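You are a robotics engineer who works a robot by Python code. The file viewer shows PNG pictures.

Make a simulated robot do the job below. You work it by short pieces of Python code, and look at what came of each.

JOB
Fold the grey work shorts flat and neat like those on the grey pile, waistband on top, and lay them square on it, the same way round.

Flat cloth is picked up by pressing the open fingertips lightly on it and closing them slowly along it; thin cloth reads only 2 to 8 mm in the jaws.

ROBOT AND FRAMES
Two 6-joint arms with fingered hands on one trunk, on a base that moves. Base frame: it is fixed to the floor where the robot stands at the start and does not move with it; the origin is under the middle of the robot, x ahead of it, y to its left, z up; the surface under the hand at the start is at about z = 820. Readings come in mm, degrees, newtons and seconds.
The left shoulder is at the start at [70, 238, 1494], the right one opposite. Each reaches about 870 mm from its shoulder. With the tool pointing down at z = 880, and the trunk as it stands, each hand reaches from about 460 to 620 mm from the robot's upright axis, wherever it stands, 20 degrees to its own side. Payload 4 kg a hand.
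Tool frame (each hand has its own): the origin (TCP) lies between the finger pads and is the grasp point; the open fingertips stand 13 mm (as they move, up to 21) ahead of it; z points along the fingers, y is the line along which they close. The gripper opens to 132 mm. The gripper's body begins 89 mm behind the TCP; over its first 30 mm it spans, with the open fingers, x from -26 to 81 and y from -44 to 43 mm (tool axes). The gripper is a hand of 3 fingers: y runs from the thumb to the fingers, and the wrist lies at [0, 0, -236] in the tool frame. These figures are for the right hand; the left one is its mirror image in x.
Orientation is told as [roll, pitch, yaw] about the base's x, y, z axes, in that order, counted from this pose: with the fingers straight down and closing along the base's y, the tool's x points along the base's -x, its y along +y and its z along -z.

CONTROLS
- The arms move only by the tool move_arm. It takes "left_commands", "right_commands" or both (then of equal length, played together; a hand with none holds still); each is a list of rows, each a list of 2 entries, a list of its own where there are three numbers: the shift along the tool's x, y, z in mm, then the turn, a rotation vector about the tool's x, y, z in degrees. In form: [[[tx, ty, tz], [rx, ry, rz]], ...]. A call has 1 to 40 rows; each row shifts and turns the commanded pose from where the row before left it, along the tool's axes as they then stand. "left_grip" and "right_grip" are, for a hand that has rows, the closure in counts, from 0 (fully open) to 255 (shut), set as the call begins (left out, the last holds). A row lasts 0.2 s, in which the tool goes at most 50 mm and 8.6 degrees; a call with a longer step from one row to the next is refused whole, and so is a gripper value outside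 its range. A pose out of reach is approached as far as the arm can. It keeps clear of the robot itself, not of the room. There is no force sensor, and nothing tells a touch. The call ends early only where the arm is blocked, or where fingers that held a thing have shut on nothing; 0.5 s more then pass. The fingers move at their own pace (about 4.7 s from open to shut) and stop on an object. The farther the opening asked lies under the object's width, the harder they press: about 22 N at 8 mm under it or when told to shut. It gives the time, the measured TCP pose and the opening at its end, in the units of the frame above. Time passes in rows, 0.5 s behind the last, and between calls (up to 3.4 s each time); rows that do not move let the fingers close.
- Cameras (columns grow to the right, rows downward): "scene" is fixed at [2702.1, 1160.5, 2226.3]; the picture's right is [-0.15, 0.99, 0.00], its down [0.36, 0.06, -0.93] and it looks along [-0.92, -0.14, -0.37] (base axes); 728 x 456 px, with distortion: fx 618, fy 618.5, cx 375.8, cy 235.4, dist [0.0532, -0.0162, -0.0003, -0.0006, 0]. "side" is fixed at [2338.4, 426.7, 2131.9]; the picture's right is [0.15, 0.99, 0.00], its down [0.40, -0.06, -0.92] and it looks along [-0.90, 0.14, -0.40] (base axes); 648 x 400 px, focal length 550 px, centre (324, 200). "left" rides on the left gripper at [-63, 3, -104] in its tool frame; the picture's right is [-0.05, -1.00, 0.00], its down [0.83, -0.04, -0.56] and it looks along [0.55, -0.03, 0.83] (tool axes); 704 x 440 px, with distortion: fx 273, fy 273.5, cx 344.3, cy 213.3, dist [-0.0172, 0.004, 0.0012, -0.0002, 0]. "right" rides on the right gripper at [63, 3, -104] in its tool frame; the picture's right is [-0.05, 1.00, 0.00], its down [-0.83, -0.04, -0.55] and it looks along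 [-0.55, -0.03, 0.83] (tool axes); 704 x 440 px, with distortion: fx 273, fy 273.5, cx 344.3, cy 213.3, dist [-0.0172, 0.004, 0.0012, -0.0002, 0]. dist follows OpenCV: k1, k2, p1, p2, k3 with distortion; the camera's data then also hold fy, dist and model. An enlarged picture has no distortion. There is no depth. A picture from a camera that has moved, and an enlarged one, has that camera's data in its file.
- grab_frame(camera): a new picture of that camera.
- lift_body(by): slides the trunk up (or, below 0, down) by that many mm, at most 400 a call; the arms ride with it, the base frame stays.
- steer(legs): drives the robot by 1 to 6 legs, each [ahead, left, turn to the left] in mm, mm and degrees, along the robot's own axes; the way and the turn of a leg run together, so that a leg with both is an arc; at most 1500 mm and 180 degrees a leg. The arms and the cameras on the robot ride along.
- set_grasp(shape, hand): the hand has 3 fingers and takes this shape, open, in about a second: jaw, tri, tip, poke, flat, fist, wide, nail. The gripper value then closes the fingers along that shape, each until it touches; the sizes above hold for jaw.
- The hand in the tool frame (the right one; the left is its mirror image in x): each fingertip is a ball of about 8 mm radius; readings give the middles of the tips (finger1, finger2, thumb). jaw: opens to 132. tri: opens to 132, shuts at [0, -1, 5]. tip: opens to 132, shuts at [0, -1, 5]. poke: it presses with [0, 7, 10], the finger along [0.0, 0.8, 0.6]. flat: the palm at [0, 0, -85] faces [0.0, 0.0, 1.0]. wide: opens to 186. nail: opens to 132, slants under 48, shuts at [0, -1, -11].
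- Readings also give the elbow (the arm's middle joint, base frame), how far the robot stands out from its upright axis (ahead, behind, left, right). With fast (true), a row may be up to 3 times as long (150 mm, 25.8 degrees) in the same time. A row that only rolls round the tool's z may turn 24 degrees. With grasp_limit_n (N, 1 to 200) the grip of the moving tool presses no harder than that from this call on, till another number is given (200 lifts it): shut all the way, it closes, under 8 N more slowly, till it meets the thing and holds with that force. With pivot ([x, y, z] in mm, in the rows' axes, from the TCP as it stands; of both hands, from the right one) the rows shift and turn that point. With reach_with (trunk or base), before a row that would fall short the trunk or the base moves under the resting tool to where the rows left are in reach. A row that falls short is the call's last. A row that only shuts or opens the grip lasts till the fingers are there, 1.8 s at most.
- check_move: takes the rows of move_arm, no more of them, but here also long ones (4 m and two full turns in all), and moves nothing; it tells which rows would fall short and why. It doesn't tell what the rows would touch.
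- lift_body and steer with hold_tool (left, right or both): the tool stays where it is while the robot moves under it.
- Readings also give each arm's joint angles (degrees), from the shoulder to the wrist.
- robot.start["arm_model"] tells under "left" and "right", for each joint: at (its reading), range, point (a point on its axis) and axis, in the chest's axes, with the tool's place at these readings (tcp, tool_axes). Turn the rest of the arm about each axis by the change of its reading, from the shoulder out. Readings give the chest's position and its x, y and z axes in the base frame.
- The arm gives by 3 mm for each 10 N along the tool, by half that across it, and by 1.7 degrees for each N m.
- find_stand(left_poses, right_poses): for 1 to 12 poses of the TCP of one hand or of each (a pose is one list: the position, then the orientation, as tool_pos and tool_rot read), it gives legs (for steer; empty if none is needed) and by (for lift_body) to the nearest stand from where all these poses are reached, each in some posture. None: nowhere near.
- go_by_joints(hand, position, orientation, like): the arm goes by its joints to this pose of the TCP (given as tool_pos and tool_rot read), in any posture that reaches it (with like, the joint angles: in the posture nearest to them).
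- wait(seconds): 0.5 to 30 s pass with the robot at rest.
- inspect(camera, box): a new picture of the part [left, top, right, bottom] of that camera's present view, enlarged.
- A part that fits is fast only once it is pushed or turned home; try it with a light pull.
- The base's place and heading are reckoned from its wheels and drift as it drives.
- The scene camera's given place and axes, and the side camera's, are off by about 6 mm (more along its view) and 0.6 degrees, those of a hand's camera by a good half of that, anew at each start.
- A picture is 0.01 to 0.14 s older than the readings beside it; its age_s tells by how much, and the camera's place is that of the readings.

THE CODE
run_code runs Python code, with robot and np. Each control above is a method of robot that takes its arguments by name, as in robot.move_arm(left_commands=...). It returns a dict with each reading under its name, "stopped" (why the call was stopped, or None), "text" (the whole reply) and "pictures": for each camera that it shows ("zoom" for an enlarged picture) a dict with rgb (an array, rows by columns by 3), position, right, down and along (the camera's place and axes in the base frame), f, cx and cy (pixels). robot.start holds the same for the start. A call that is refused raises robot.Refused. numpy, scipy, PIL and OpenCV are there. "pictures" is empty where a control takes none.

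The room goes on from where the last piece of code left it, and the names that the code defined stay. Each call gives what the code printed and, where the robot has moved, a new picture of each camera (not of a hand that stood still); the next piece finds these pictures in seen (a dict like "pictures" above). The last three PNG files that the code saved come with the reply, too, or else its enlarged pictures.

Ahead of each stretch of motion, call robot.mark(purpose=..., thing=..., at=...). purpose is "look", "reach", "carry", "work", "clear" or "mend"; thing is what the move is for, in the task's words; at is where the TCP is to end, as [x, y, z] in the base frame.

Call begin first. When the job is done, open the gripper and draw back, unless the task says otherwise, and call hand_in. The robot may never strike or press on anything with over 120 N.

Request:
begin()

```text
The code runs in /workdir/runs/start0.
time: 0.0
left_tool_pos: [534.0, 195.5, 1018.9]
left_tool_rot: [0.0, 0.0, 0.0]
left_opening: 132.0
left_shape: jaw
left_fingertips: [[-11.8, 74.0, 5.3], [11.4, 74.3, 4.8], [-0.4, -75.6, 3.9]]
left_joint angles: [22.1, -6.1, 0.0, 81.8, -5.9, -103.8, 90.9]
left_elbow: [217.0, 203.0, 1210.0]
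right_tool_pos: [532.0, -201.4, 1081.1]
right_tool_rot: [0.0, 0.1, 0.0]
right_opening: 132.0
right_shape: jaw
right_fingertips: [[12.1, 73.4, 5.2], [-12.2, 74.2, 5.3], [0.5, -74.9, 3.7]]
right_joint angles: [24.4, -5.9, 0.0, 89.9, -5.9, -114.3, -90.0]
right_elbow: [229.0, -205.0, 1217.0]
trunk travel left (down, up): [-940.0, 0.0]
robot x, y, heading: [2.5, 3.0, 0.2]
stands out: [620.0, 240.0, 300.0, 300.0]
chest position: [4.1, -0.0, 1494.1]
chest axes: [[1.0, 0.0, -0.0028], [0.0, 1.0, 0.0], [0.0028, 0.0, 1.0]]
at 0 s; pictures: scene, right, left, side
```

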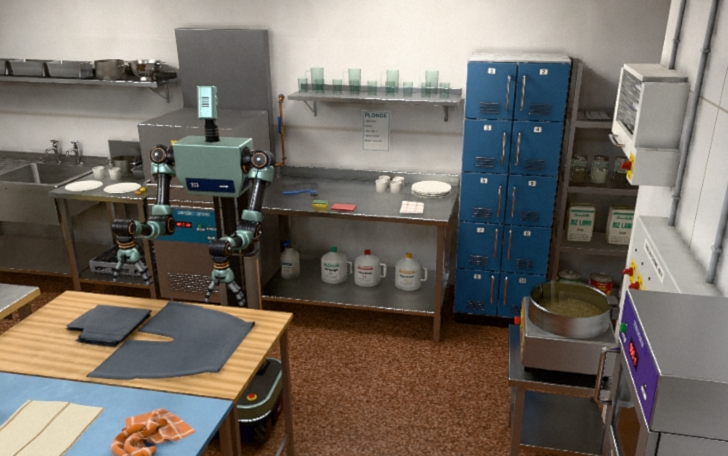

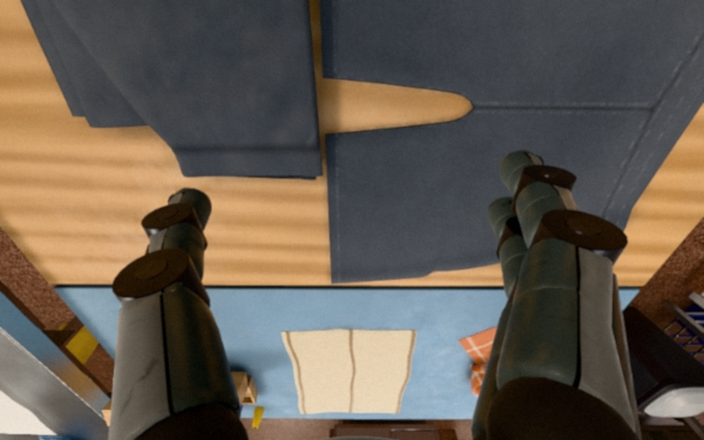

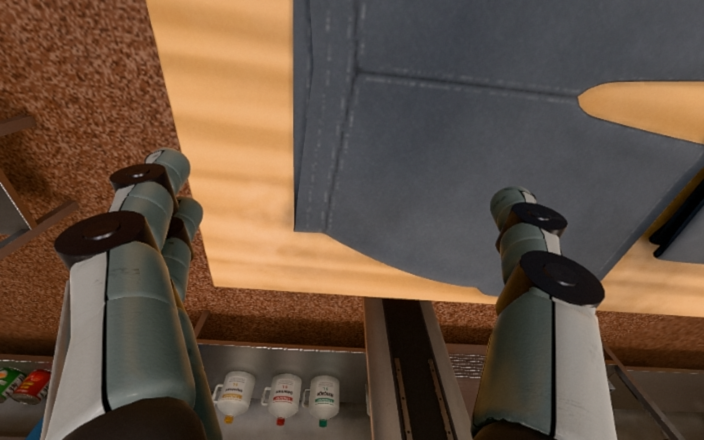

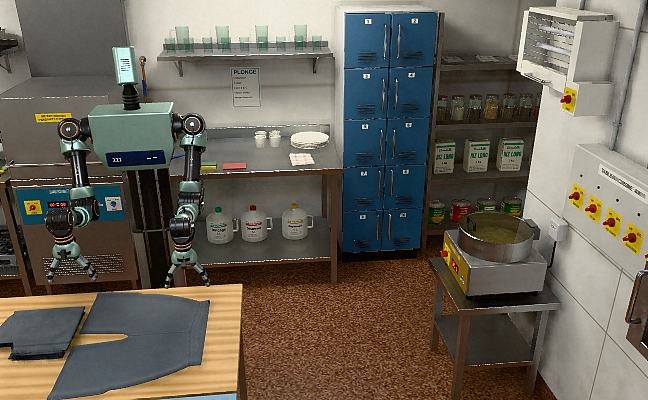

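```python
from PIL import Image
import cv2, json
print(robot.start.keys())
for k,p in robot.start['pictures'].items():
    print(k,{a:(b if a!='rgb' else b.shape) for a,b in p.items()})
z1=robot.inspect(camera='scene',box=[50,280,290,400])
z2=robot.inspect(camera='side',box=[0,270,250,400])
z3=robot.inspect(camera='scene',box=[55,290,175,360])
for i,z in enumerate([z1,z2,z3]):
    p=z['pictures']['zoom']; print({a:(b if a!='rgb' else b.shape) for a,b in p.items()})
    Image.fromarray(p['rgb']).save(f'z{i}.png')
print(json.dumps(robot.start['arm_model'],default=str))
```

```text
dict_keys(['stopped', 'text', 'time', 'left_tool_pos', 'left_tool_rot', 'left_opening', 'left_shape', 'left_fingertips', 'left_joint angles', 'left_elbow', 'right_tool_pos', 'right_tool_rot', 'right_opening', 'right_shape', 'right_fingertips', 'right_joint angles', 'right_elbow', 'trunk travel left (down, up)', 'robot x, y, heading', 'stands out', 'chest position', 'chest axes', 'pictures', 'arm_model'])
scene {'position': array([2702.1, 1160.5, 2226.3]), 'right': array([-0.1532,  0.9882,  0.    ]), 'down': array([ 0.3645,  0.0565, -0.9295]), 'along': array([-0.9185, -0.1424, -0.3688]), 'f': 618.0, 'cx': 375.8, 'cy': 235.4, 'fy': 618.5, 'dist': array([ 0.0532, -0.0162, -0.0003, -0.0006,  0.    ]), 'model': 'radial', 'age_s': 0.121, 'rgb': (456, 728, 3)}
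right {'position': array([ 469. , -198.6, 1184.5]), 'right': array([5.230e-02, 9.987e-01, 2.000e-04]), 'down': array([ 0.831 , -0.0436,  0.5545]), 'along': array([ 0.5538, -0.0288, -0.8322]), 'f': 273.0, 'cx': 344.3, 'cy': 213.3, 'fy': 273.5, 'dist': array([-0.0172,  0.004 ,  0.0012, -0.0002,  0.    ]), 'model': 'radial', 'age_s': 0.042, 'rgb': (440, 704, 3)}
left {'position': array([ 597.1,  198. , 1121.8]), 'right': array([ 5.100e-02, -9.987e-01, -2.000e-04]), 'down': array([-0.8314, -0.0426,  0.5541]), 'along': array([-0.5533, -0.0281, -0.8325]), 'f': 273.0, 'cx': 344.3, 'cy': 213.3, 'fy': 273.5, 'dist': array([-0.0172,  0.004 ,  0.0012, -0.0002,  0.    ]), 'model': 'radial', 'age_s': 0.026, 'rgb': (440, 704, 3)}
side {'position': array([2338.4,  426.7, 2131.9]), 'right': array([0.1504, 0.9886, 0.    ]), 'down': array([ 0.3989, -0.0607, -0.915 ]), 'along': array([-0.9046,  0.1376, -0.4035]), 'f': 549.5, 'cx': 324.0, 'cy': 200.0, 'age_s': 0.126, 'rgb': (400, 648, 3)}
{'position': array([2702.1, 1160.5, 2226.3]), 'right': array([-0.1532,  0.9882,  0.    ]), 'down': array([ 0.3645,  0.0565, -0.9295]), 'along': array([-0.9185, -0.1424, -0.3688]), 'f': 1907.1, 'cx': 991.2, 'cy': -93.9, 'age_s': 0.121, 'rgb': (453, 728, 3)}
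{'position': array([2338.4,  426.7, 2131.9]), 'right': array([0.1504, 0.9886, 0.    ]), 'down': array([ 0.3989, -0.0607, -0.915 ]), 'along': array([-0.9046,  0.1376, -0.4035]), 'f': 1424.3, 'cx': 839.8, 'cy': -118.4, 'age_s': 0.126, 'rgb': (400, 648, 3)}
{'position': array([2702.1, 1160.5, 2226.3]), 'right': array([-0.1532,  0.9882,  0.    ]), 'down': array([ 0.3645,  0.0565, -0.9295]), 'along': array([-0.9185, -0.1424, -0.3688]), 'f': 3841.1, 'cx': 1966.3, 'cy': -324.7, 'age_s': 0.121, 'rgb': (453, 728, 3)}
{"left": {"at": [22.05, -6.14, 0.0, 81.79, -5.89, -103.77, 90.9], "range": [[-66.0, 170.0], [-23.0, 147.0], [0.0, 0.0], [2.0, 144.0], [-164.0, 164.0], [-115.0, 115.0], [-172.0, 172.0]], "point": [[65.9, 167.9, 0.6], [65.9, 237.7, 0.6], [102.0, 227.4, -87.9], [214.0, 203.4, -283.1], [319.1, 198.7, -287.5], [527.2, 195.4, -235.4], [527.5, 195.4, -290.4]], "axis": [[0.0, -1.0, 0.0], [0.9258, 0.0, 0.378], [0.0, 0.0, 0.0], [-0.0404, -0.9943, 0.099], [-0.97, 0.0153, -0.2428], [-0.0156, -0.9999, -0.0005], [-0.0049, -0.0004, 1.0]], "slides": [false, false, false, false, false, false, false], "tcp": [528.4, 195.5, -471.7], "tool_axes": [[-1.0, -0.0001, -0.0049], [-0.0001, 1.0, 0.0004], [0.0049, 0.0004, -1.0]]}, "right": {"at": [24.44, -5.91, 0.0, 89.87, -5.87, -114.3, -89.99], "range": [[-66.0, 170.0], [-23.0, 147.0], [0.0, 0.0], [2.0, 144.0], [-164.0, 164.0], [-115.0, 115.0], [-172.0, 172.0]], "point": [[65.9, -167.9, 0.6], [65.9, -237.7, 0.6], [105.7, -227.8, -86.3], [225.8, -204.7, -276.8], [330.0, -201.6, -262.1], [525.2, -201.5, -173.2], [525.4, -201.5, -228.2]], "axis": [[0.0, -1.0, 0.0], [-0.9092, 0.0, -0.4163], [0.0, 0.0, 0.0], [0.0429, -0.9947, -0.0936], [0.9101, 0.0002, 0.4143], [0.0005, -1.0, -0.0005], [0.003, 0.0005, -1.0]], "slides": [false, false, false, false,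 false, false, false], "tcp": [526.0, -201.4, -409.6], "tool_axes": [[-1.0, -0.0004, -0.003], [-0.0004, 1.0, 0.0005], [0.003, 0.0005, -1.0]]}}
at 0 s; pictures: z0.png, z1.png, z2.png
```

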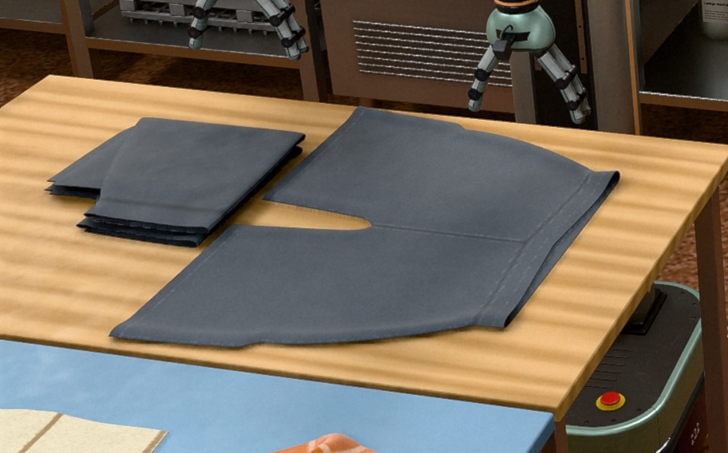

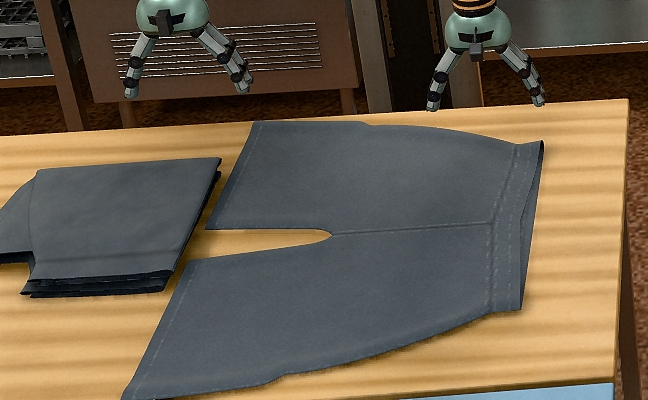

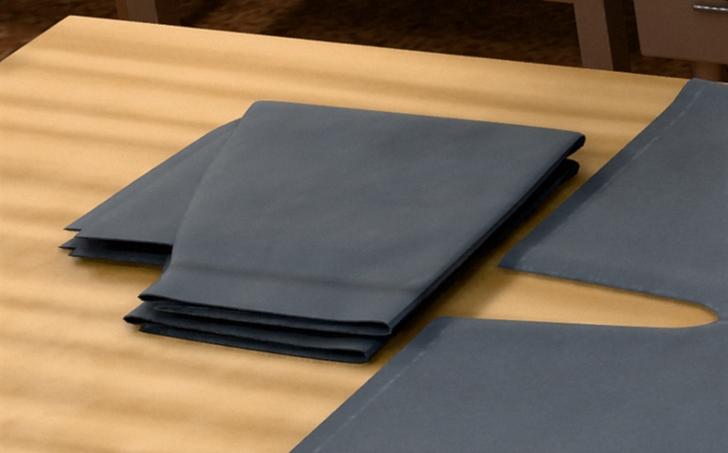

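```python
def proj(p,P):
    P=np.asarray(P,float); d=P-np.asarray(p['position'])
    x=d@np.asarray(p['right']); y=d@np.asarray(p['down']); z=d@np.asarray(p['along'])
    x=x/z; y=y/z
    if 'dist' in p and p['dist'] is not None:
        k1,k2,p1,p2,k3=p['dist']; r2=x*x+y*y; rad=1+k1*r2+k2*r2*r2+k3*r2**3
        x,y=x*rad+2*p1*x*y+p2*(r2+2*x*x), y*rad+p1*(r2+2*y*y)+2*p2*x*y
    u=p['f']*x+p['cx']; v=p.get('fy',p['f'])*y+p['cy']
    return np.stack([np.where(z>0,u,-1e4),np.where(z>0,v,-1e4)],-1)
def ray(p,u,v):
    K=np.array([[p['f'],0,p['cx']],[0,p.get('fy',p['f']),p['cy']],[0,0,1.]])
    dist=np.asarray(p['dist'],float) if 'dist' in p else np.zeros(5)
    x,y=cv2.undistortPoints(np.array([[[u,v]]],float),K,dist)[0,0]
    d=x*np.asarray(p['right'])+y*np.asarray(p['down'])+np.asarray(p['along'])
    return np.asarray(p['position'],float),d/np.linalg.norm(d)
def bp(p,u,v,z=820):
    o,d=ray(p,u,v); return o+d*(z-o[2])/d[2]
def tri(*obs):
    A=np.zeros((3,3));b=np.zeros(3);R=[]
    for p,u,v in obs:
        o,d=ray(p,u,v);M=np.eye(3)-np.outer(d,d);A+=M;b+=M@o;R.append((o,M))
    X=np.linalg.solve(A,b);return X.round(1),[round(float(np.linalg.norm(M@(X-o))),1) for o,M in R]
def top(p,z=820,xr=(250,1050),yr=(-600,500),s=1.0,name=None,grid=50,gain=1.0):
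    # picture: up = +x, left = +y
    xs=np.arange(xr[1],xr[0],-1/s); ys=np.arange(yr[1],yr[0],-1/s)
    X,Y=np.meshgrid(xs,ys,indexing='ij')
    uv=proj(p,np.stack([X,Y,np.full_like(X,z)],-1)).astype(np.float32)
    im=cv2.remap(p['rgb'],uv[...,0],uv[...,1],cv2.INTER_CUBIC)
    im=np.clip(im.astype(float)*gain,0,255).astype(np.uint8)
    if grid:
        ov=im.copy()
        for x in range(int(np.ceil(xr[0]/grid)*grid),int(xr[1]),grid):
            r=int(round((xr[1]-x)*s)); cv2.line(ov,(0,r),(im.shape[1],r),(255,255,255),1)
        for y in range(int(np.ceil(yr[0]/grid)*grid),int(yr[1]),grid):
            c=int(round((yr[1]-y)*s)); cv2.line(ov,(c,0),(c,im.shape[0]),(255,255,255),1)
        im=cv2.addWeighted(ov,0.25,im,0.75,0)
        for x in range(int(np.ceil(xr[0]/grid)*grid),int(xr[1]),grid):
            cv2.putText(im,str(x),(2,int((xr[1]-x)*s)-2),0,0.4,(255,0,0),1)
        for y in range(int(np.ceil(yr[0]/grid)*grid),int(yr[1]),grid):
            cv2.putText(im,str(y),(int((yr[1]-y)*s)+2,12),0,0.38,(255,0,0),1)
    if name: Image.fromarray(im).save(name)
    return im
S0=robot.start['pictures']
Z1=z1['pictures']['zoom'];Z2=z2['pictures']['zoom'];Z3=z3['pictures']['zoom']
top(Z1,name='t0.png',gain=1.3);top(S0['right'],name='t1.png',gain=1.3);top(S0['left'],name='t2.png',gain=1.3)
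```

```text
at 0 s; pictures: t0.png, t1.png, t2.png
```

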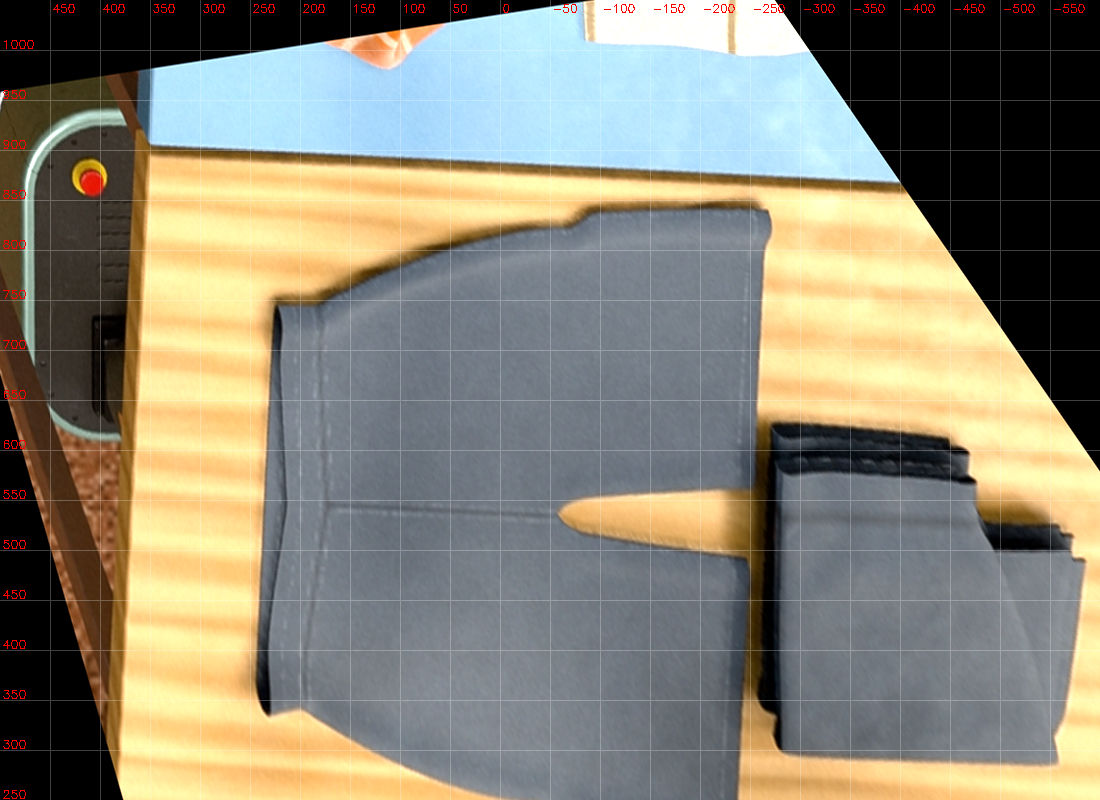

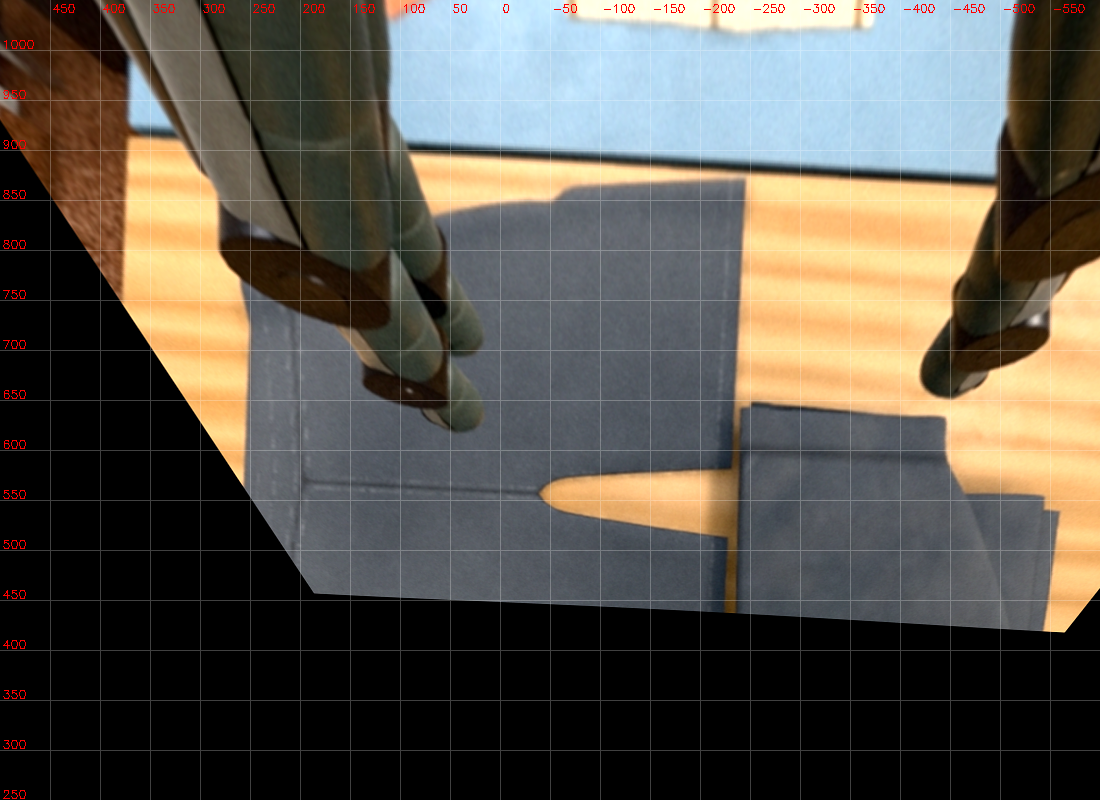

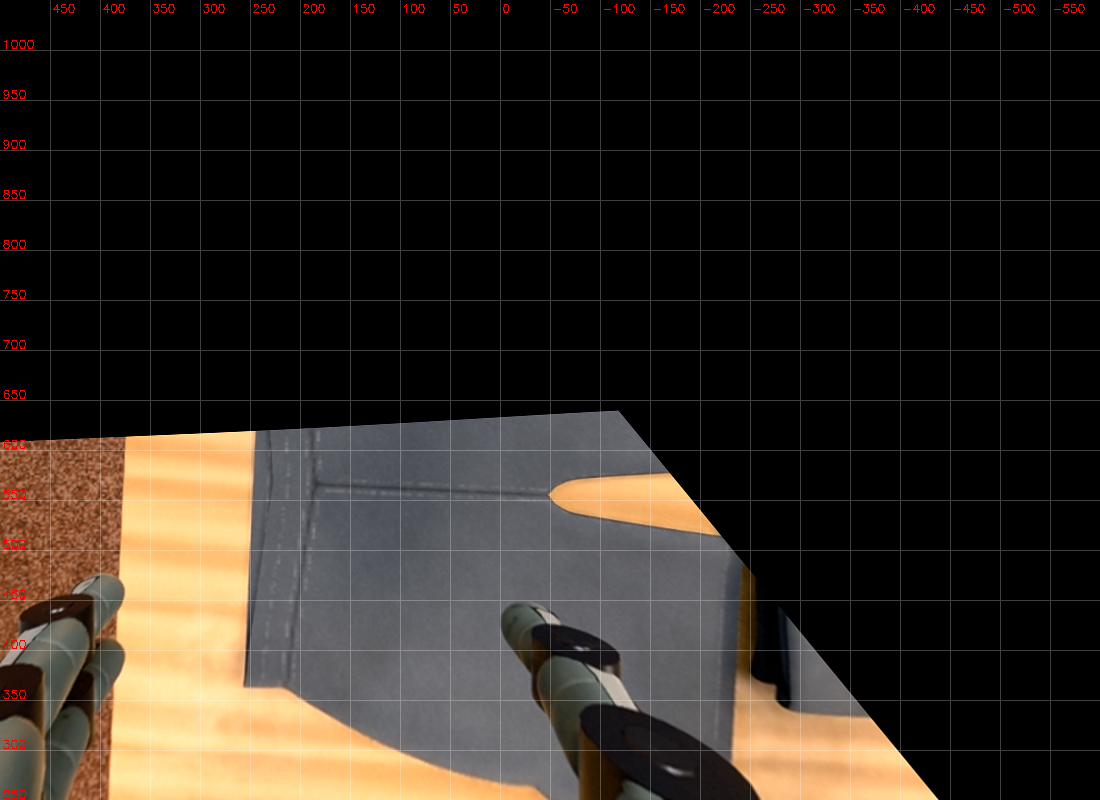

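```python
a=robot.inspect(camera='side',box=[0,295,108,370])['pictures']['zoom']
b=robot.inspect(camera='right',box=[0,0,352,220])['pictures']['zoom']
c=robot.inspect(camera='left',box=[560,110,704,290])['pictures']['zoom']
Z4,Z5,Z6=a,b,c
for i,p in enumerate([a,b,c]):
    im=(255*(p['rgb']/255.)**0.6).astype(np.uint8)
    Image.fromarray(im).save(f'z{i}.png')
```

```text
at 0 s; pictures: z0.png, z1.png, z2.png
```

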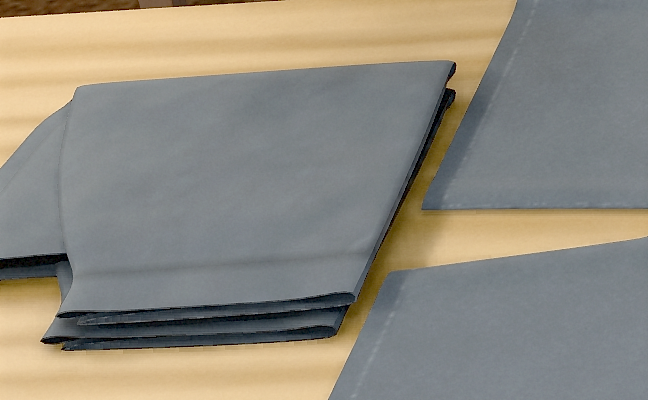

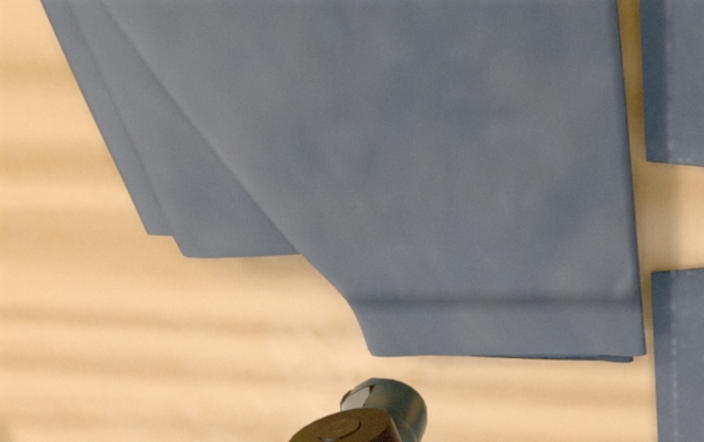

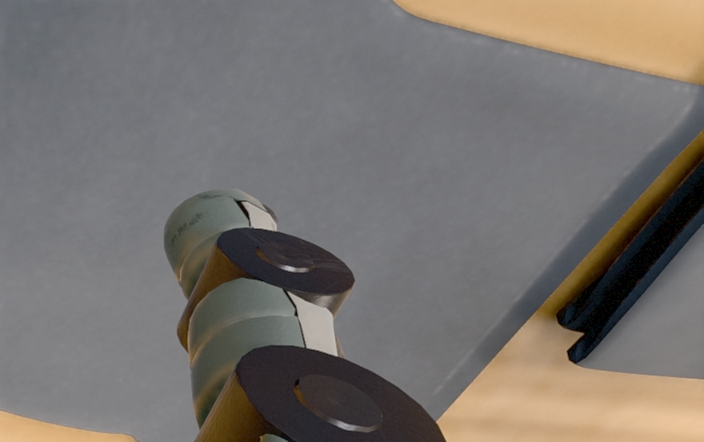

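```python
L=S0['left'];R=S0['right']
def crop(p,u,v,h=20,s=8):
    im=p['rgb'];M=np.array([[s,0,-(u-h)*s],[0,s,-(v-h)*s]],float)
    o=cv2.warpAffine(im,M,(2*h*s,2*h*s),flags=cv2.INTER_CUBIC)
    cv2.drawMarker(o,(h*s,h*s),(255,0,0),cv2.MARKER_CROSS,12,1);return o
pts=[(L,578,97),(R,472,106),(L,357,72),(R,655,108),(L,702,143),(R,323,77),(L,295,231),(L,326,234)]
Image.fromarray(np.vstack([np.hstack([crop(*q) for q in pts[:4]]),np.hstack([crop(*q) for q in pts[4:]])])).save('c.png')
print('crotch',tri((L,578,97),(R,472,106)))
print('seam/waist',tri((L,357,72),(R,655,108)))
print('near inner hem',tri((L,702,143),(R,323,77)))
```

```text
crotch (array([555. , -42.8, 826.9]), [1.1, 1.1])
seam/waist (array([565.8, 184.7, 833. ]), [0.8, 0.8])
near inner hem (array([ 513.5, -227.1,  813.8]), [0.1, 0.1])
at 0 s; pictures: c.png
```

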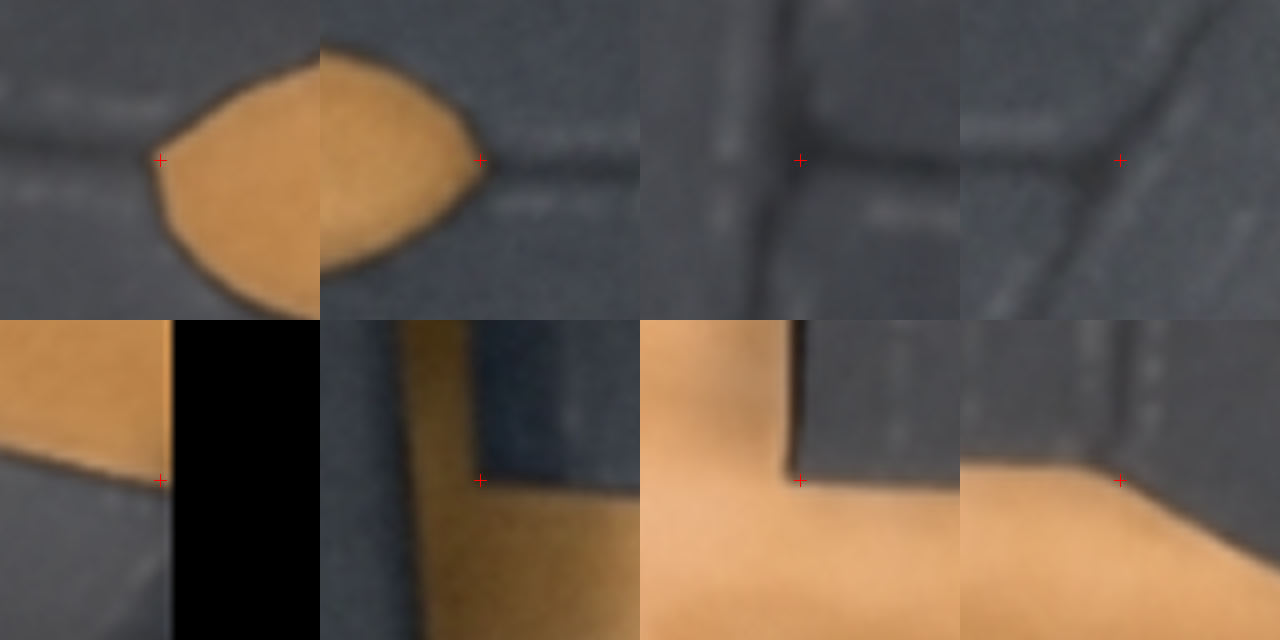

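```python
obs={
'nw':[('Z1',620,172),('Z2',543,141),('L',294,231)],
'fw':[('Z1',505,327),('Z2',521,310)],
'foh':[('Z1',110,335),('Z2',122,398),('R',332,282)],
'fih':[('Z1',233,224),('Z2',189,261),('R',326,135)],
'nih':[('Z1',263,199),('Z2',205,229),('R',322,77)],
'noh':[('Z1',360,106),('Z2',254,121)],
'cr':[('Z1',372,225),('Z2',332,235),('R',472.5,106),('L',577.5,96.5)],
'sw':[('Z1',527,242),('Z2',493,222),('R',652,109),('L',356,71)],
'tnl':[('Z2',628,98),('L',214,286)],
'tfl':[('Z1',553,414),('Z2',613,383),('R',640,287)],
'pwl':[('Z1',208,229),('Z2',173,271),('R',322,177)],
'pwr':[('Z1',84,214),('Z2',28,281),('R',185,176)],
'pfl':[('Z1',304,135),('Z2',220,158),('L',657,256)],
'pfr':[('Z1',141,118),('Z2',38,169)],
'ph':[('Z1',48,181),('R',91,127)],
}
cams={'Z1':Z1,'Z2':Z2,'L':L,'R':R}
tiles=[]
for k,v in obs.items():
    for c,u,w in v:
        t=crop(cams[c],u,w,h=12,s=6); t=(255*(t/255.)**0.65).astype(np.uint8)
        cv2.putText(t,k+' '+c,(2,12),0,0.45,(255,255,0),1);tiles.append(t)
while len(tiles)%9: tiles.append(np.zeros_like(tiles[0]))
Image.fromarray(np.vstack([np.hstack(tiles[i:i+9]) for i in range(0,len(tiles),9)])).save('c.png')
```

```text
at 0 s; pictures: c.png
```

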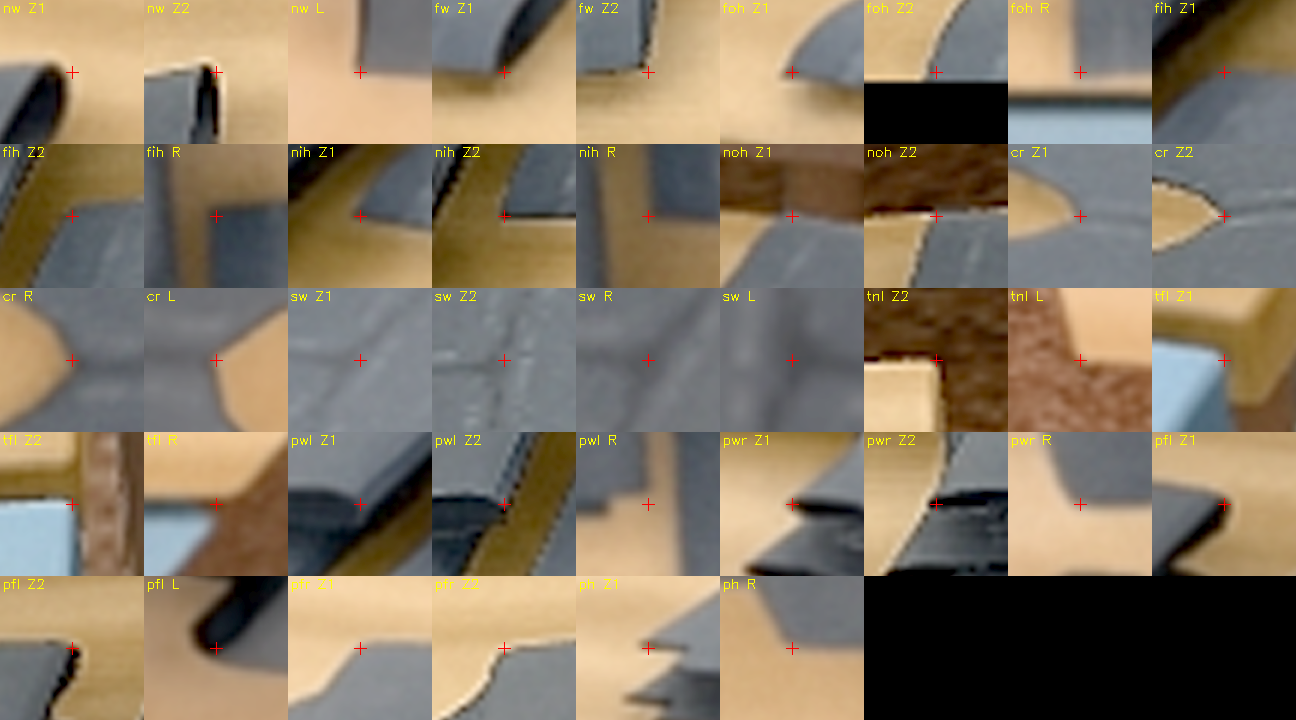

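```python
from scipy.optimize import least_squares
from scipy.spatial.transform import Rotation as Rot
obs={
'nw':[('Z1',617.5,172),('Z2',542,141),('L',293.5,231)],
'fw':[('Z1',504,326),('Z2',520.5,309.3)],
'foh':[('Z1',108.7,335.3),('R',331.3,282.3)],
'fih':[('Z1',232.5,224),('Z2',188.5,259.5),('R',325.3,133.8)],
'nih':[('Z1',262,199),('Z2',204.5,229),('R',323,77.3)],
'noh':[('Z1',358,107),('Z2',253.5,121)],
'cr':[('Z1',371.5,225),('Z2',332,235),('R',472.7,106.5),('L',577.3,96.2)],
'sw':[('Z1',525.5,242),('Z2',492.5,223),('R',652,110),('L',355.5,71)],
'tnl':[('Z2',628.5,98.5),('L',213,286)],
'tfl':[('Z2',614,378),('R',642,286.2)],
'pwl':[('Z1',207.5,228),('Z2',171.5,270),('R',321.7,175)],
'pwr':[('Z1',83.5,214),('Z2',28,280.5),('R',184.5,176)],
'pfl':[('Z1',304,134.5),('Z2',220,158),('L',656,256)],
'pfr':[('Z1',141,118),('Z2',38,169)],
'ph':[('Z1',47,180.5),('R',90.5,126.7)],
}
def corr(p,c):
    q=dict(p);Rm=Rot.from_rotvec(np.radians(c[:3])).as_matrix()
    for k in('right','down','along'): q[k]=Rm@np.asarray(p[k])
    q['position']=np.asarray(p['position'])+c[3:6];return q
names=list(obs);cn=['Z1','Z2','L','R']
X0=np.array([bp(cams[obs[n][-1][0]],*obs[n][-1][1:],z=830) for n in names])
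sig={'Z1':(0.6,8),'Z2':(0.6,8),'L':(0.3,3),'R':(0.3,3)}
def res(x):
    C={c:corr(cams[c],x[6*i:6*i+6]) for i,c in enumerate(cn)};X=x[24:].reshape(-1,3);r=[]
    for i,c in enumerate(cn): r+=list(x[6*i:6*i+3]/sig[c][0])+list(x[6*i+3:6*i+6]/sig[c][1])
    for n,P in zip(names,X):
        for c,u,v in obs[n]: r+=list((proj(C[c],P)-[u,v])/(1.0 if c[0]=='Z' else 0.7))
        if n in('tnl','tfl'): r.append((P[2]-820)/3)
        if n in('noh','fw'): r.append((P[2]-828)/5)
    return np.array(r)
sol=least_squares(res,np.r_[np.zeros(24),X0.ravel()],loss='soft_l1')
CC={c:sol.x[6*i:6*i+6] for i,c in enumerate(cn)}
for c in cn: print(c,CC[c].round(2))
P0=dict(zip(names,sol.x[24:].reshape(-1,3)))
for n in names: print(n,P0[n].round(1),[ (c,(proj(corr(cams[c],CC[c]),P0[n])-[u,v]).round(1).tolist()) for c,u,v in obs[n]])
CC['scene']=CC['Z1'];CC['side']=CC['Z2'];
top(corr(Z1,CC['Z1']),z=826,xr=(200,950),yr=(-650,450),name='t0.png',gain=1.3)
top(corr(Z3,CC['Z1']),z=852,xr=(300,700),yr=(-600,-150),s=2,name='t1.png',gain=1.5)
```

```text
Z1 [ 0.43  0.01  0.05 -0.54 -4.11 -2.38]
Z2 [ 0.21 -0.15 -0.1   0.64  1.49  6.26]
L [ 0.02 -0.   -0.15 -0.54  1.36 -3.5 ]
R [-0.33  0.15  0.28  0.53 -0.98  1.05]
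nw [378.1 254.8 835.6] [('Z1', [0.2, -0.4]), ('Z2', [0.4, -0.0]), ('L', [0.2, -0.2])]
fw [766.6 239.  828.3] [('Z1', [-0.0, 0.2]), ('Z2', [-0.0, -0.2])]
foh [ 863.4 -244.8  825.5] [('Z1', [-0.2, -0.1]), ('R', [0.1, -0.1])]
fih [ 582.1 -233.6  820.5] [('Z1', [0.8, -0.1]), ('Z2', [0.5, 0.2]), ('R', [-0.7, 0.2])]
nih [ 512.6 -229.2  820.6] [('Z1', [-0.6, -0.0]), ('Z2', [-0.1, 0.0]), ('R', [0.2, -0.1])]
noh [ 236.2 -217.1  826.2] [('Z1', [-0.2, -0.1]), ('Z2', [0.2, -0.0])]
cr [555.1 -41.9 821.6] [('Z1', [-0.0, 0.2]), ('Z2', [-0.1, -0.3]), ('R', [-0.1, 0.4]), ('L', [-0.1, 0.2])]
sw [566.4 187.4 824.7] [('Z1', [-0.4, 0.1]), ('Z2', [-0.7, 0.2]), ('R', [0.2, -0.4]), ('L', [-0.1, -0.2])]
tnl [249.3 392.8 820.7] [('Z2', [0.1, 0.1]), ('L', [0.1, 0.0])]
tfl [906.6 362.6 820.8] [('Z2', [0.2, -0.2]), ('R', [-0.2, -0.0])]
pwl [ 631.7 -240.4  843. ] [('Z1', [0.0, -0.0]), ('Z2', [0.0, 0.0]), ('R', [-0.0, 0.0])]
pwr [ 624.1 -430.4  842.3] [('Z1', [-0.6, -0.4]), ('Z2', [-0.9, -0.3]), ('R', [1.1, -0.3])]
pfl [ 367.  -236.5  845.6] [('Z1', [-0.1, 0.2]), ('Z2', [0.2, 0.0]), ('L', [0.0, 0.1])]
pfr [ 358.5 -504.3  846.1] [('Z1', [0.1, -0.5]), ('Z2', [-0.1, 0.5])]
ph [ 551.6 -529.   841.3] [('Z1', [2.5, 1.7]), ('R', [-0.5, 0.3])]
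at 0 s; pictures: t0.png, t1.png
```

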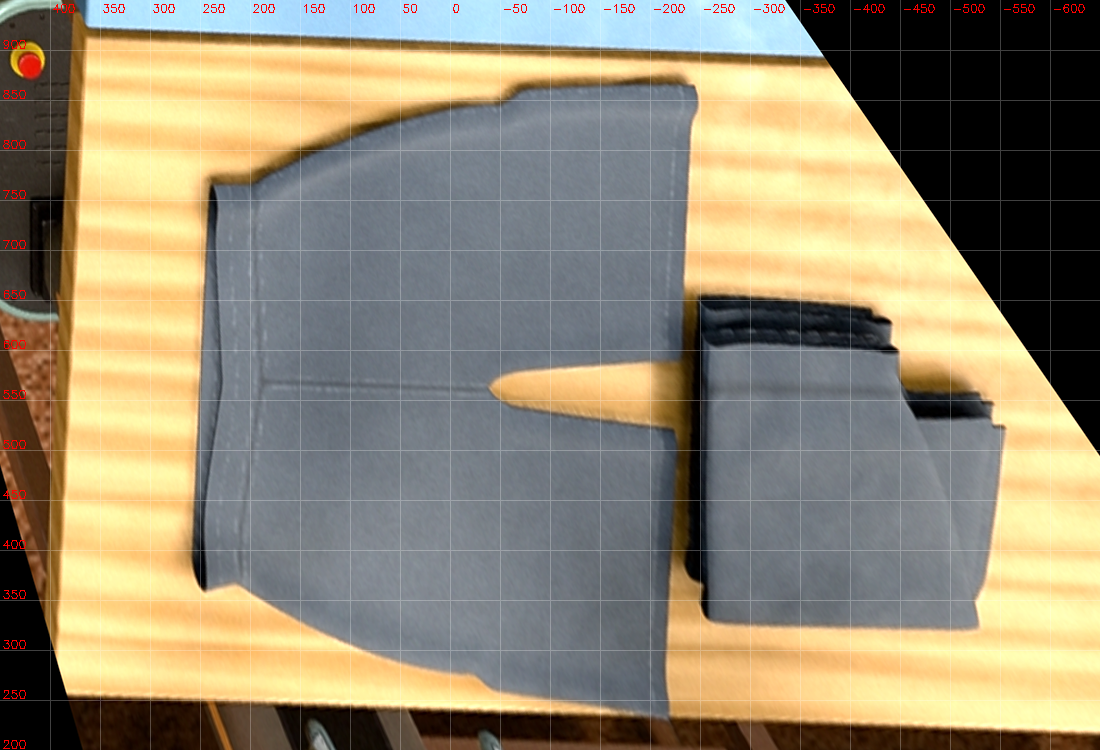

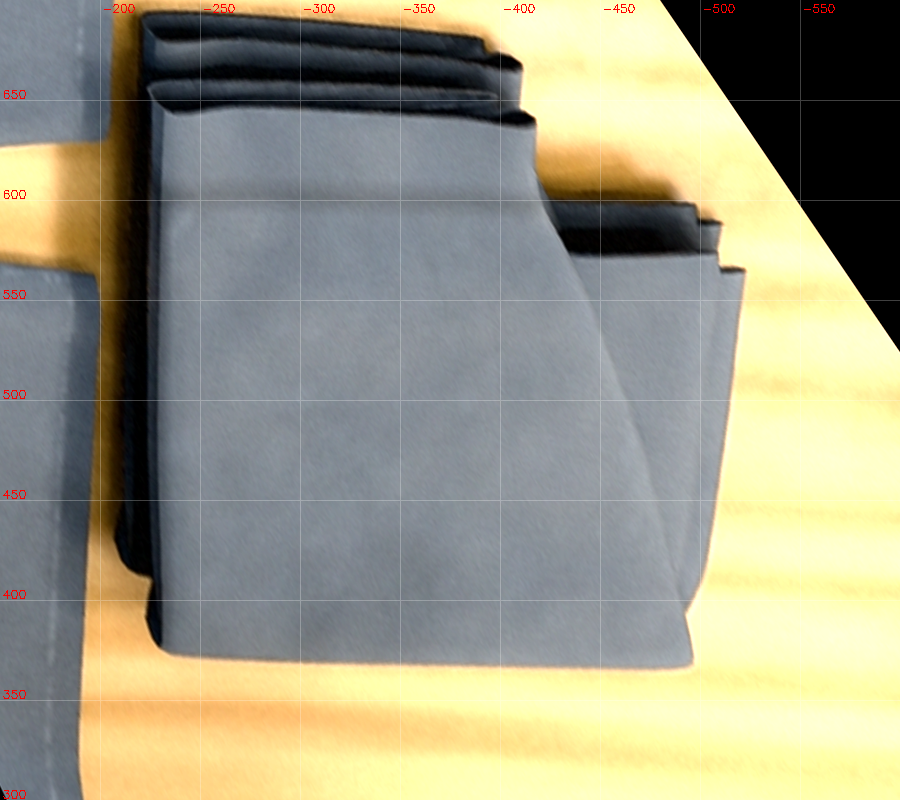

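```python
a=robot.inspect(camera='scene',box=[150,270,400,456])['pictures']['zoom']
b=robot.inspect(camera='side',box=[30,80,290,320])['pictures']['zoom']
c=robot.inspect(camera='scene',box=[80,110,330,330])['pictures']['zoom']
Z7,Z8,Z9=a,b,c
for i,p in enumerate([a,b,c]):
    im=(255*(p['rgb']/255.)**0.6).astype(np.uint8)
    Image.fromarray(im).save(f'z{i}.png')
```

```text
at 0 s; pictures: z0.png, z1.png, z2.png
```

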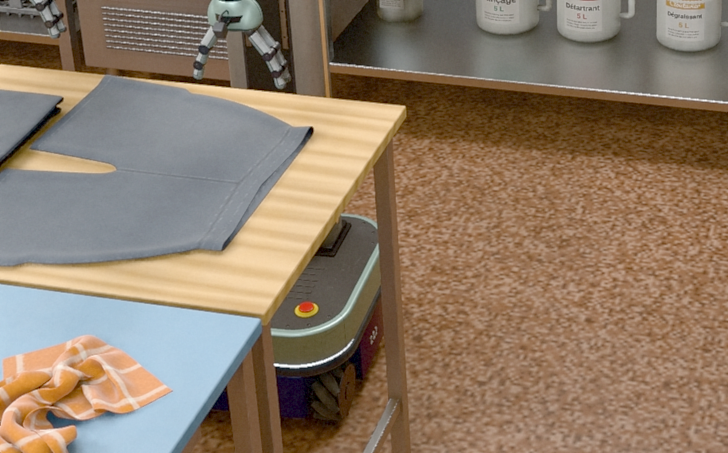

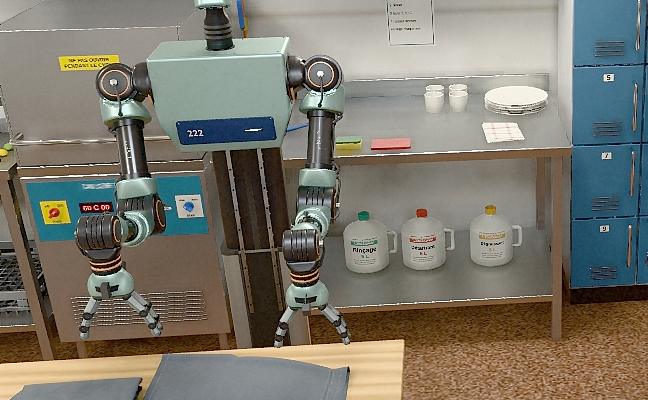

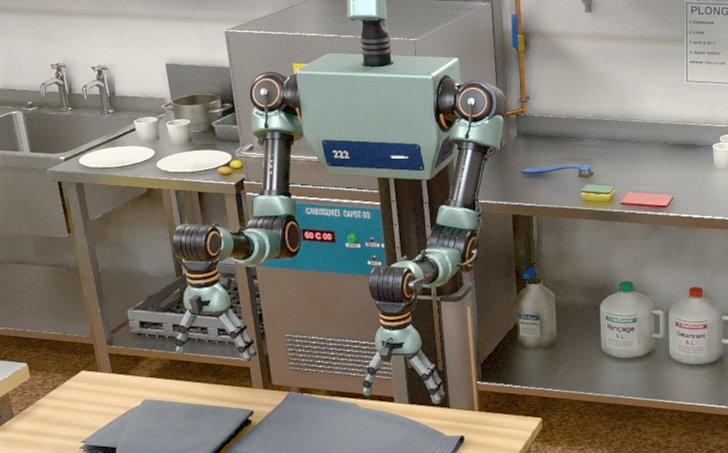

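```python
c8=corr(Z8,CC['side']);c9=corr(Z9,CC['scene']);c7=corr(Z7,CC['scene'])
print('chest top front left',tri((c8,286,57),(c9,440,77)))
print('chest top front right',tri((c8,148,60),(c9,297,70)))
print('chest bottom front left',tri((c8,281,146),(c9,424,179)))
print('chest bottom front right',tri((c8,181,151),(c9,320,175)))
print('mast collar',tri((c8,228,252),(c9,397,293)))
Lc=corr(L,CC['L'])
print('mast edges in L at x planes')
for u,v in[(364,300),(432,302),(376,440),(470,420)]:
    o,d=ray(Lc,u,v);print([(x,(o+d*(x-o[0])/d[0]).round()) for x in(0,-50,-100)])
for n,u,v,z in[('estop',306,309,330),('base corner',345,345,280),('base rear',378,222,280),('leg top',383,140,790),('bar',393,405,180)]:
    print(n,bp(c7,u,v,z).round())
AM=robot.start['arm_model']
def fk(hand,q,full=False):
    m=AM[hand];Rm=np.eye(3);t=np.zeros(3);pts=[]
    for i in range(7):
        ax=np.array(m['axis'][i]);pt=np.array(m['point'][i]);pts.append(Rm@pt+t)
        if not ax.any():continue
        Ri=Rot.from_rotvec(ax/np.linalg.norm(ax)*np.radians(q[i]-m['at'][i])).as_matrix()
        t=t+Rm@(pt-Ri@pt);Rm=Rm@Ri
    p=Rm@np.array(m['tcp'])+t;T=Rm@np.array(m['tool_axes']).T
    return (p,T,np.array(pts)) if full else (p,T)
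R0=np.diag([-1.,1,-1])
def rpy2R(r): return Rot.from_euler('xyz',r,degrees=True).as_matrix()@R0
def R2rpy(M): return Rot.from_matrix(M@R0.T).as_euler('xyz',degrees=True)
def ik(hand,p,T,q0,base=(0,0,0),lift=0):
    Rb=Rot.from_euler('z',base[2],degrees=True).as_matrix()
    pc=Rb.T@(np.array(p,float)-[base[0],base[1],0])-[1.6,-3,1494.1+lift];Tc=Rb.T@T
    idx=[0,1,3,4,5,6];rg=np.array(AM[hand]['range'])[idx]
    def f(x):
        q=np.zeros(7);q[idx]=x;pp,TT=fk(hand,q)
        return np.r_[pp-pc,np.degrees(Rot.from_matrix(TT@Tc.T).as_rotvec())*3]
    s=least_squares(f,np.clip(np.array(q0)[idx],rg[:,0]+1.01,rg[:,1]-1.01),bounds=(rg[:,0]+1,rg[:,1]-1))
    q=np.zeros(7);q[idx]=s.x;return q.round(1),round(float(np.linalg.norm(s.fun)),1)
QL=AM['left']['at'];QR=AM['right']['at']
print(ik('right',[532,-201.4,1081.1],rpy2R([0,0,0]),QR,(2.5,3,0.2)))
```

```text
chest top front left (array([  91.1,  151.1, 1553.6]), [3.3, 3.3])
chest top front right (array([ 135.2, -156.9, 1567.8]), [1.5, 1.5])
chest bottom front left (array([ 158.6,  123.8, 1344.6]), [1.0, 1.0])
chest bottom front right (array([ 182.9, -105.8, 1350.7]), [3.2, 3.2])
mast collar (array([-158.7, -104.6,  914.9]), [4.7, 4.7])
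mast edges in L at x planes
[(0, array([  0., 118., 637.])), (-50, array([-50., 111., 596.])), (-100, array([-100.,  104.,  556.]))]
[(0, array([  0., -67., 636.])), (-50, array([-50., -90., 596.])), (-100, array([-100., -112.,  556.]))]
[(0, array([  0., 114., 941.])), (-50, array([-50., 107., 926.])), (-100, array([-100.,  100.,  911.]))]
[(0, array([  0., -68., 908.])), (-50, array([-50., -90., 890.])), (-100, array([-100., -113.,  873.]))]
estop [247. 162. 330.]
base corner [284. 253. 280.]
base rear [-157.  188.  280.]
leg top [327. 371. 790.]
bar [327. 362. 180.]
(array([  24.6,   -5.6,    0. ,   89.1,   -5.5, -113.8,  -89.7]), 0.0)
at 0 s; pictures: none, as the robot has not moved
```

```python
ax=np.array([0.052,0.9986,0]);ax/=np.linalg.norm(ax);nx=np.array([ax[1],-ax[0],0]);Cc=np.array([557.,-42,0])
def SP(s,n,z): return Cc+ax*s+nx*n+[0,0,z]   # s along the seam from the crotch to the waist, n across (far side +)
for k in ['nw','fw','noh','foh','nih','fih','cr','sw']: print(k,((P0[k]-Cc)@ax).round(1),((P0[k]-Cc)@nx).round(1))
def TR(yaw,tilt):  # tilt>0: fingers lean to point along the heading yaw+90 (away from the thumb side)
    return Rot.from_euler('z',yaw,degrees=True).as_matrix()@Rot.from_euler('x',tilt,degrees=True).as_matrix()@R0
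print(TR(-90,30).round(2))
def arc(s,r,th): return SP(s,-r*np.cos(np.radians(th)),835+r*np.sin(np.radians(th)))
def tiltrange(hand,p,base,lift):
    ok=[]
    for t in range(-30,61,10):
        q,e=ik(hand,p,TR(-93,t),[10,0,0,80,0,-90,0],base,lift)
        if e<1: ok.append(t)
    return (min(ok),max(ok)) if ok else None
for bx in(150,200,250):
  for lift in(0,-80,-160):
    print(bx,lift,'R',[tiltrange('right',arc(-165,298,th),(bx,15,0),lift) for th in(0,30,60,90,120,150,180)],'L',[tiltrange('left',arc(265,180,th),(bx,15,0),lift) for th in(0,90,180)])
```

```text
nw 287.1 -194.1
fw 291.5 194.7
noh -191.6 -311.2
foh -186.6 316.6
nih -189.3 -34.6
fih -190.0 35.0
cr 0.0 -1.9
sw 229.6 -2.5
[[-0.    0.87  0.5 ]
 [ 1.    0.    0.  ]
 [ 0.    0.5  -0.87]]
150 0 R [(-30, 60), (-20, 10), None, (20, 60), (0, 60), (10, 60), None] L [(-30, 60), (0, 60), (20, 60)]
150 -80 R [(-30, 60), None, None, None, (20, 60), (0, 60), (30, 60)] L [(-20, 60), (10, 60), (0, 60)]
150 -160 R [(-20, 0), None, None, None, (40, 60), (0, 60), (20, 60)] L [(-10, 60), (30, 30), (-10, 60)]
200 0 R [(-30, 60), (-20, 0), None, None, (10, 60), (0, 60), None] L [(-30, 60), (0, 60), (10, 60)]
200 -80 R [(-30, -10), None, None, None, (30, 60), (-10, 60), (10, 60)] L [(-30, 60), (10, 60), (-10, 60)]
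200 -160 R [(-20, -20), None, None, None, (40, 60), (-20, 60), (0, 60)] L [(-10, 20), None, (-20, 60)]
250 0 R [(-30, 60), (-30, -20), None, None, (10, 60), (-20, 60), (20, 60)] L [(-30, 60), (0, 60), (-10, 60)]
250 -80 R [(-30, -20), None, None, None, (30, 60), (-20, 60), (0, 60)] L [(-30, 60), (10, 60), (-20, 60)]
250 -160 R [(-30, -30), None, None, None, None, (20, 60), (-10, 60)] L [(-20, 10), None, (-30, 60)]
at 0 s; pictures: none, as the robot has not moved
```

```python
from scipy.spatial.transform import Slerp
st=robot.start
cmd={h:(np.array(st[h+'_tool_pos'],float),rpy2R(st[h+'_tool_rot'])) for h in('left','right')}
def rows(h,poses):
    p0,R_=cmd[h];out=[]
    for p,T in poses:
        out.append([(R_.T@(p-p0)).round(3).tolist(),np.degrees(Rot.from_matrix(R_.T@T).as_rotvec()).round(3).tolist()]);p0,R_=p,T
    return out
def ease(n): t=np.arange(1,n+1)/n;return 0.5*t+0.5*(3*t*t-2*t**3)
def line(a,b,n,via=None,e=True):
    sl=Slerp([0,1],Rot.from_matrix([a[1],b[1]]));out=[]
    for t in(ease(n) if e else np.arange(1,n+1)/n):
        t=min(t,1.)
        p=a[0]*(1-t)+b[0]*t if via is None else (1-t)**2*a[0]+2*t*(1-t)*np.array(via,float)+t*t*b[0]
        out.append((p,sl(t).as_matrix()))
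    return out
last=st
def show(r):
    global last;last=r
    print('t',r.get('time'),'stopped',r.get('stopped'),'base',r.get('robot x, y, heading'),'chest',r.get('chest position'))
    for h in('left','right'):
        print(' ',h,r[h+'_tool_pos'],r[h+'_tool_rot'],'err',(np.array(r[h+'_tool_pos'])-cmd[h][0]).round(1),'open',r[h+'_opening'],r[h+'_fingertips'],r[h+'_joint angles'])
def args(Lp,Rp):
    k={}
    if Lp:k['left_commands']=rows('left',Lp)
    if Rp:k['right_commands']=rows('right',Rp)
    return k
def mv(Lp=None,Rp=None,**kw):
    r=robot.move_arm(**args(Lp,Rp),**kw)
    if Lp:cmd['left']=Lp[-1]
    if Rp:cmd['right']=Rp[-1]
    show(r);return r
def chk(Lp=None,Rp=None): print(robot.check_move(**args(Lp,Rp))['text'])
T93=TR(-93,0)
hL=SP(260,-194+16,900);hR=SP(-165,-310+16,900);print(hL,hR)
Lp=line(cmd['left'],(hL,T93),17,via=[420,222,990]);Rp=line(cmd['right'],(hR,T93),17,via=[330,-195,1010])
chk(Lp,Rp)
for n,zl,zr in[(-115,138,272)]:
    print(tiltrange('right',SP(-165,n,835+zr),(0,0,0),0),tiltrange('left',SP(260,n,835+zl),(0,0,0),0))
for th in (0,15,30,45,60):print(th,tiltrange('right',arc(-165,295,th),(0,0,0),0))
for lift in(0,-50,-100,-150):print(lift,[tiltrange('right',arc(-165,295,th),(240,0,0),lift) for th in(115,135,150,165,180)],tiltrange('left',arc(260,180,180),(240,0,0),lift))
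```

```text
[392.76147732 226.90464419 900.        ] [ 254.81739104 -191.48802909  900.        ]
right hand would fall short: row 7, 8 (row 7: the arm would meet the robot's body; short by 10.0 mm and 2.0 degrees; no clear posture reaches the last pose from here; it does with the base 71.0 mm ahead and 71.0 to the left; it does with the tool turned by [1.0, 15.0, 0.0] degrees about the base axes; with reach_with the robot looks for a place from which the rows are in reach)
left fingertips at the last pose, as now bent (base frame): [[465.0, 211.0, 896.0], [466.0, 235.0, 896.0], [317.0, 231.0, 897.0]]
right fingertips at the last pose, as now bent (base frame): [[328.0, -183.0, 896.0], [327.0, -207.0, 896.0], [179.0, -188.0, 897.0]]
(10, 60) (-30, 60)
0 (-30, 60)
15 (-20, 60)
30 (-10, 60)
45 (0, 60)
60 (10, 60)
0 [(20, 60), (0, 60), (-10, 60), (0, 60), (20, 60)] (0, 60)
-50 [(20, 60), (10, 60), (-20, 60), (0, 60), (10, 60)] (-10, 60)
-100 [(30, 30), (20, 60), (0, 60), (-10, 60), (0, 60)] (-20, 60)
-150 [None, (30, 60), (10, 60), (-10, 60), (-10, 60)] (-30, 60)
at 0 s; pictures: scene, side
```

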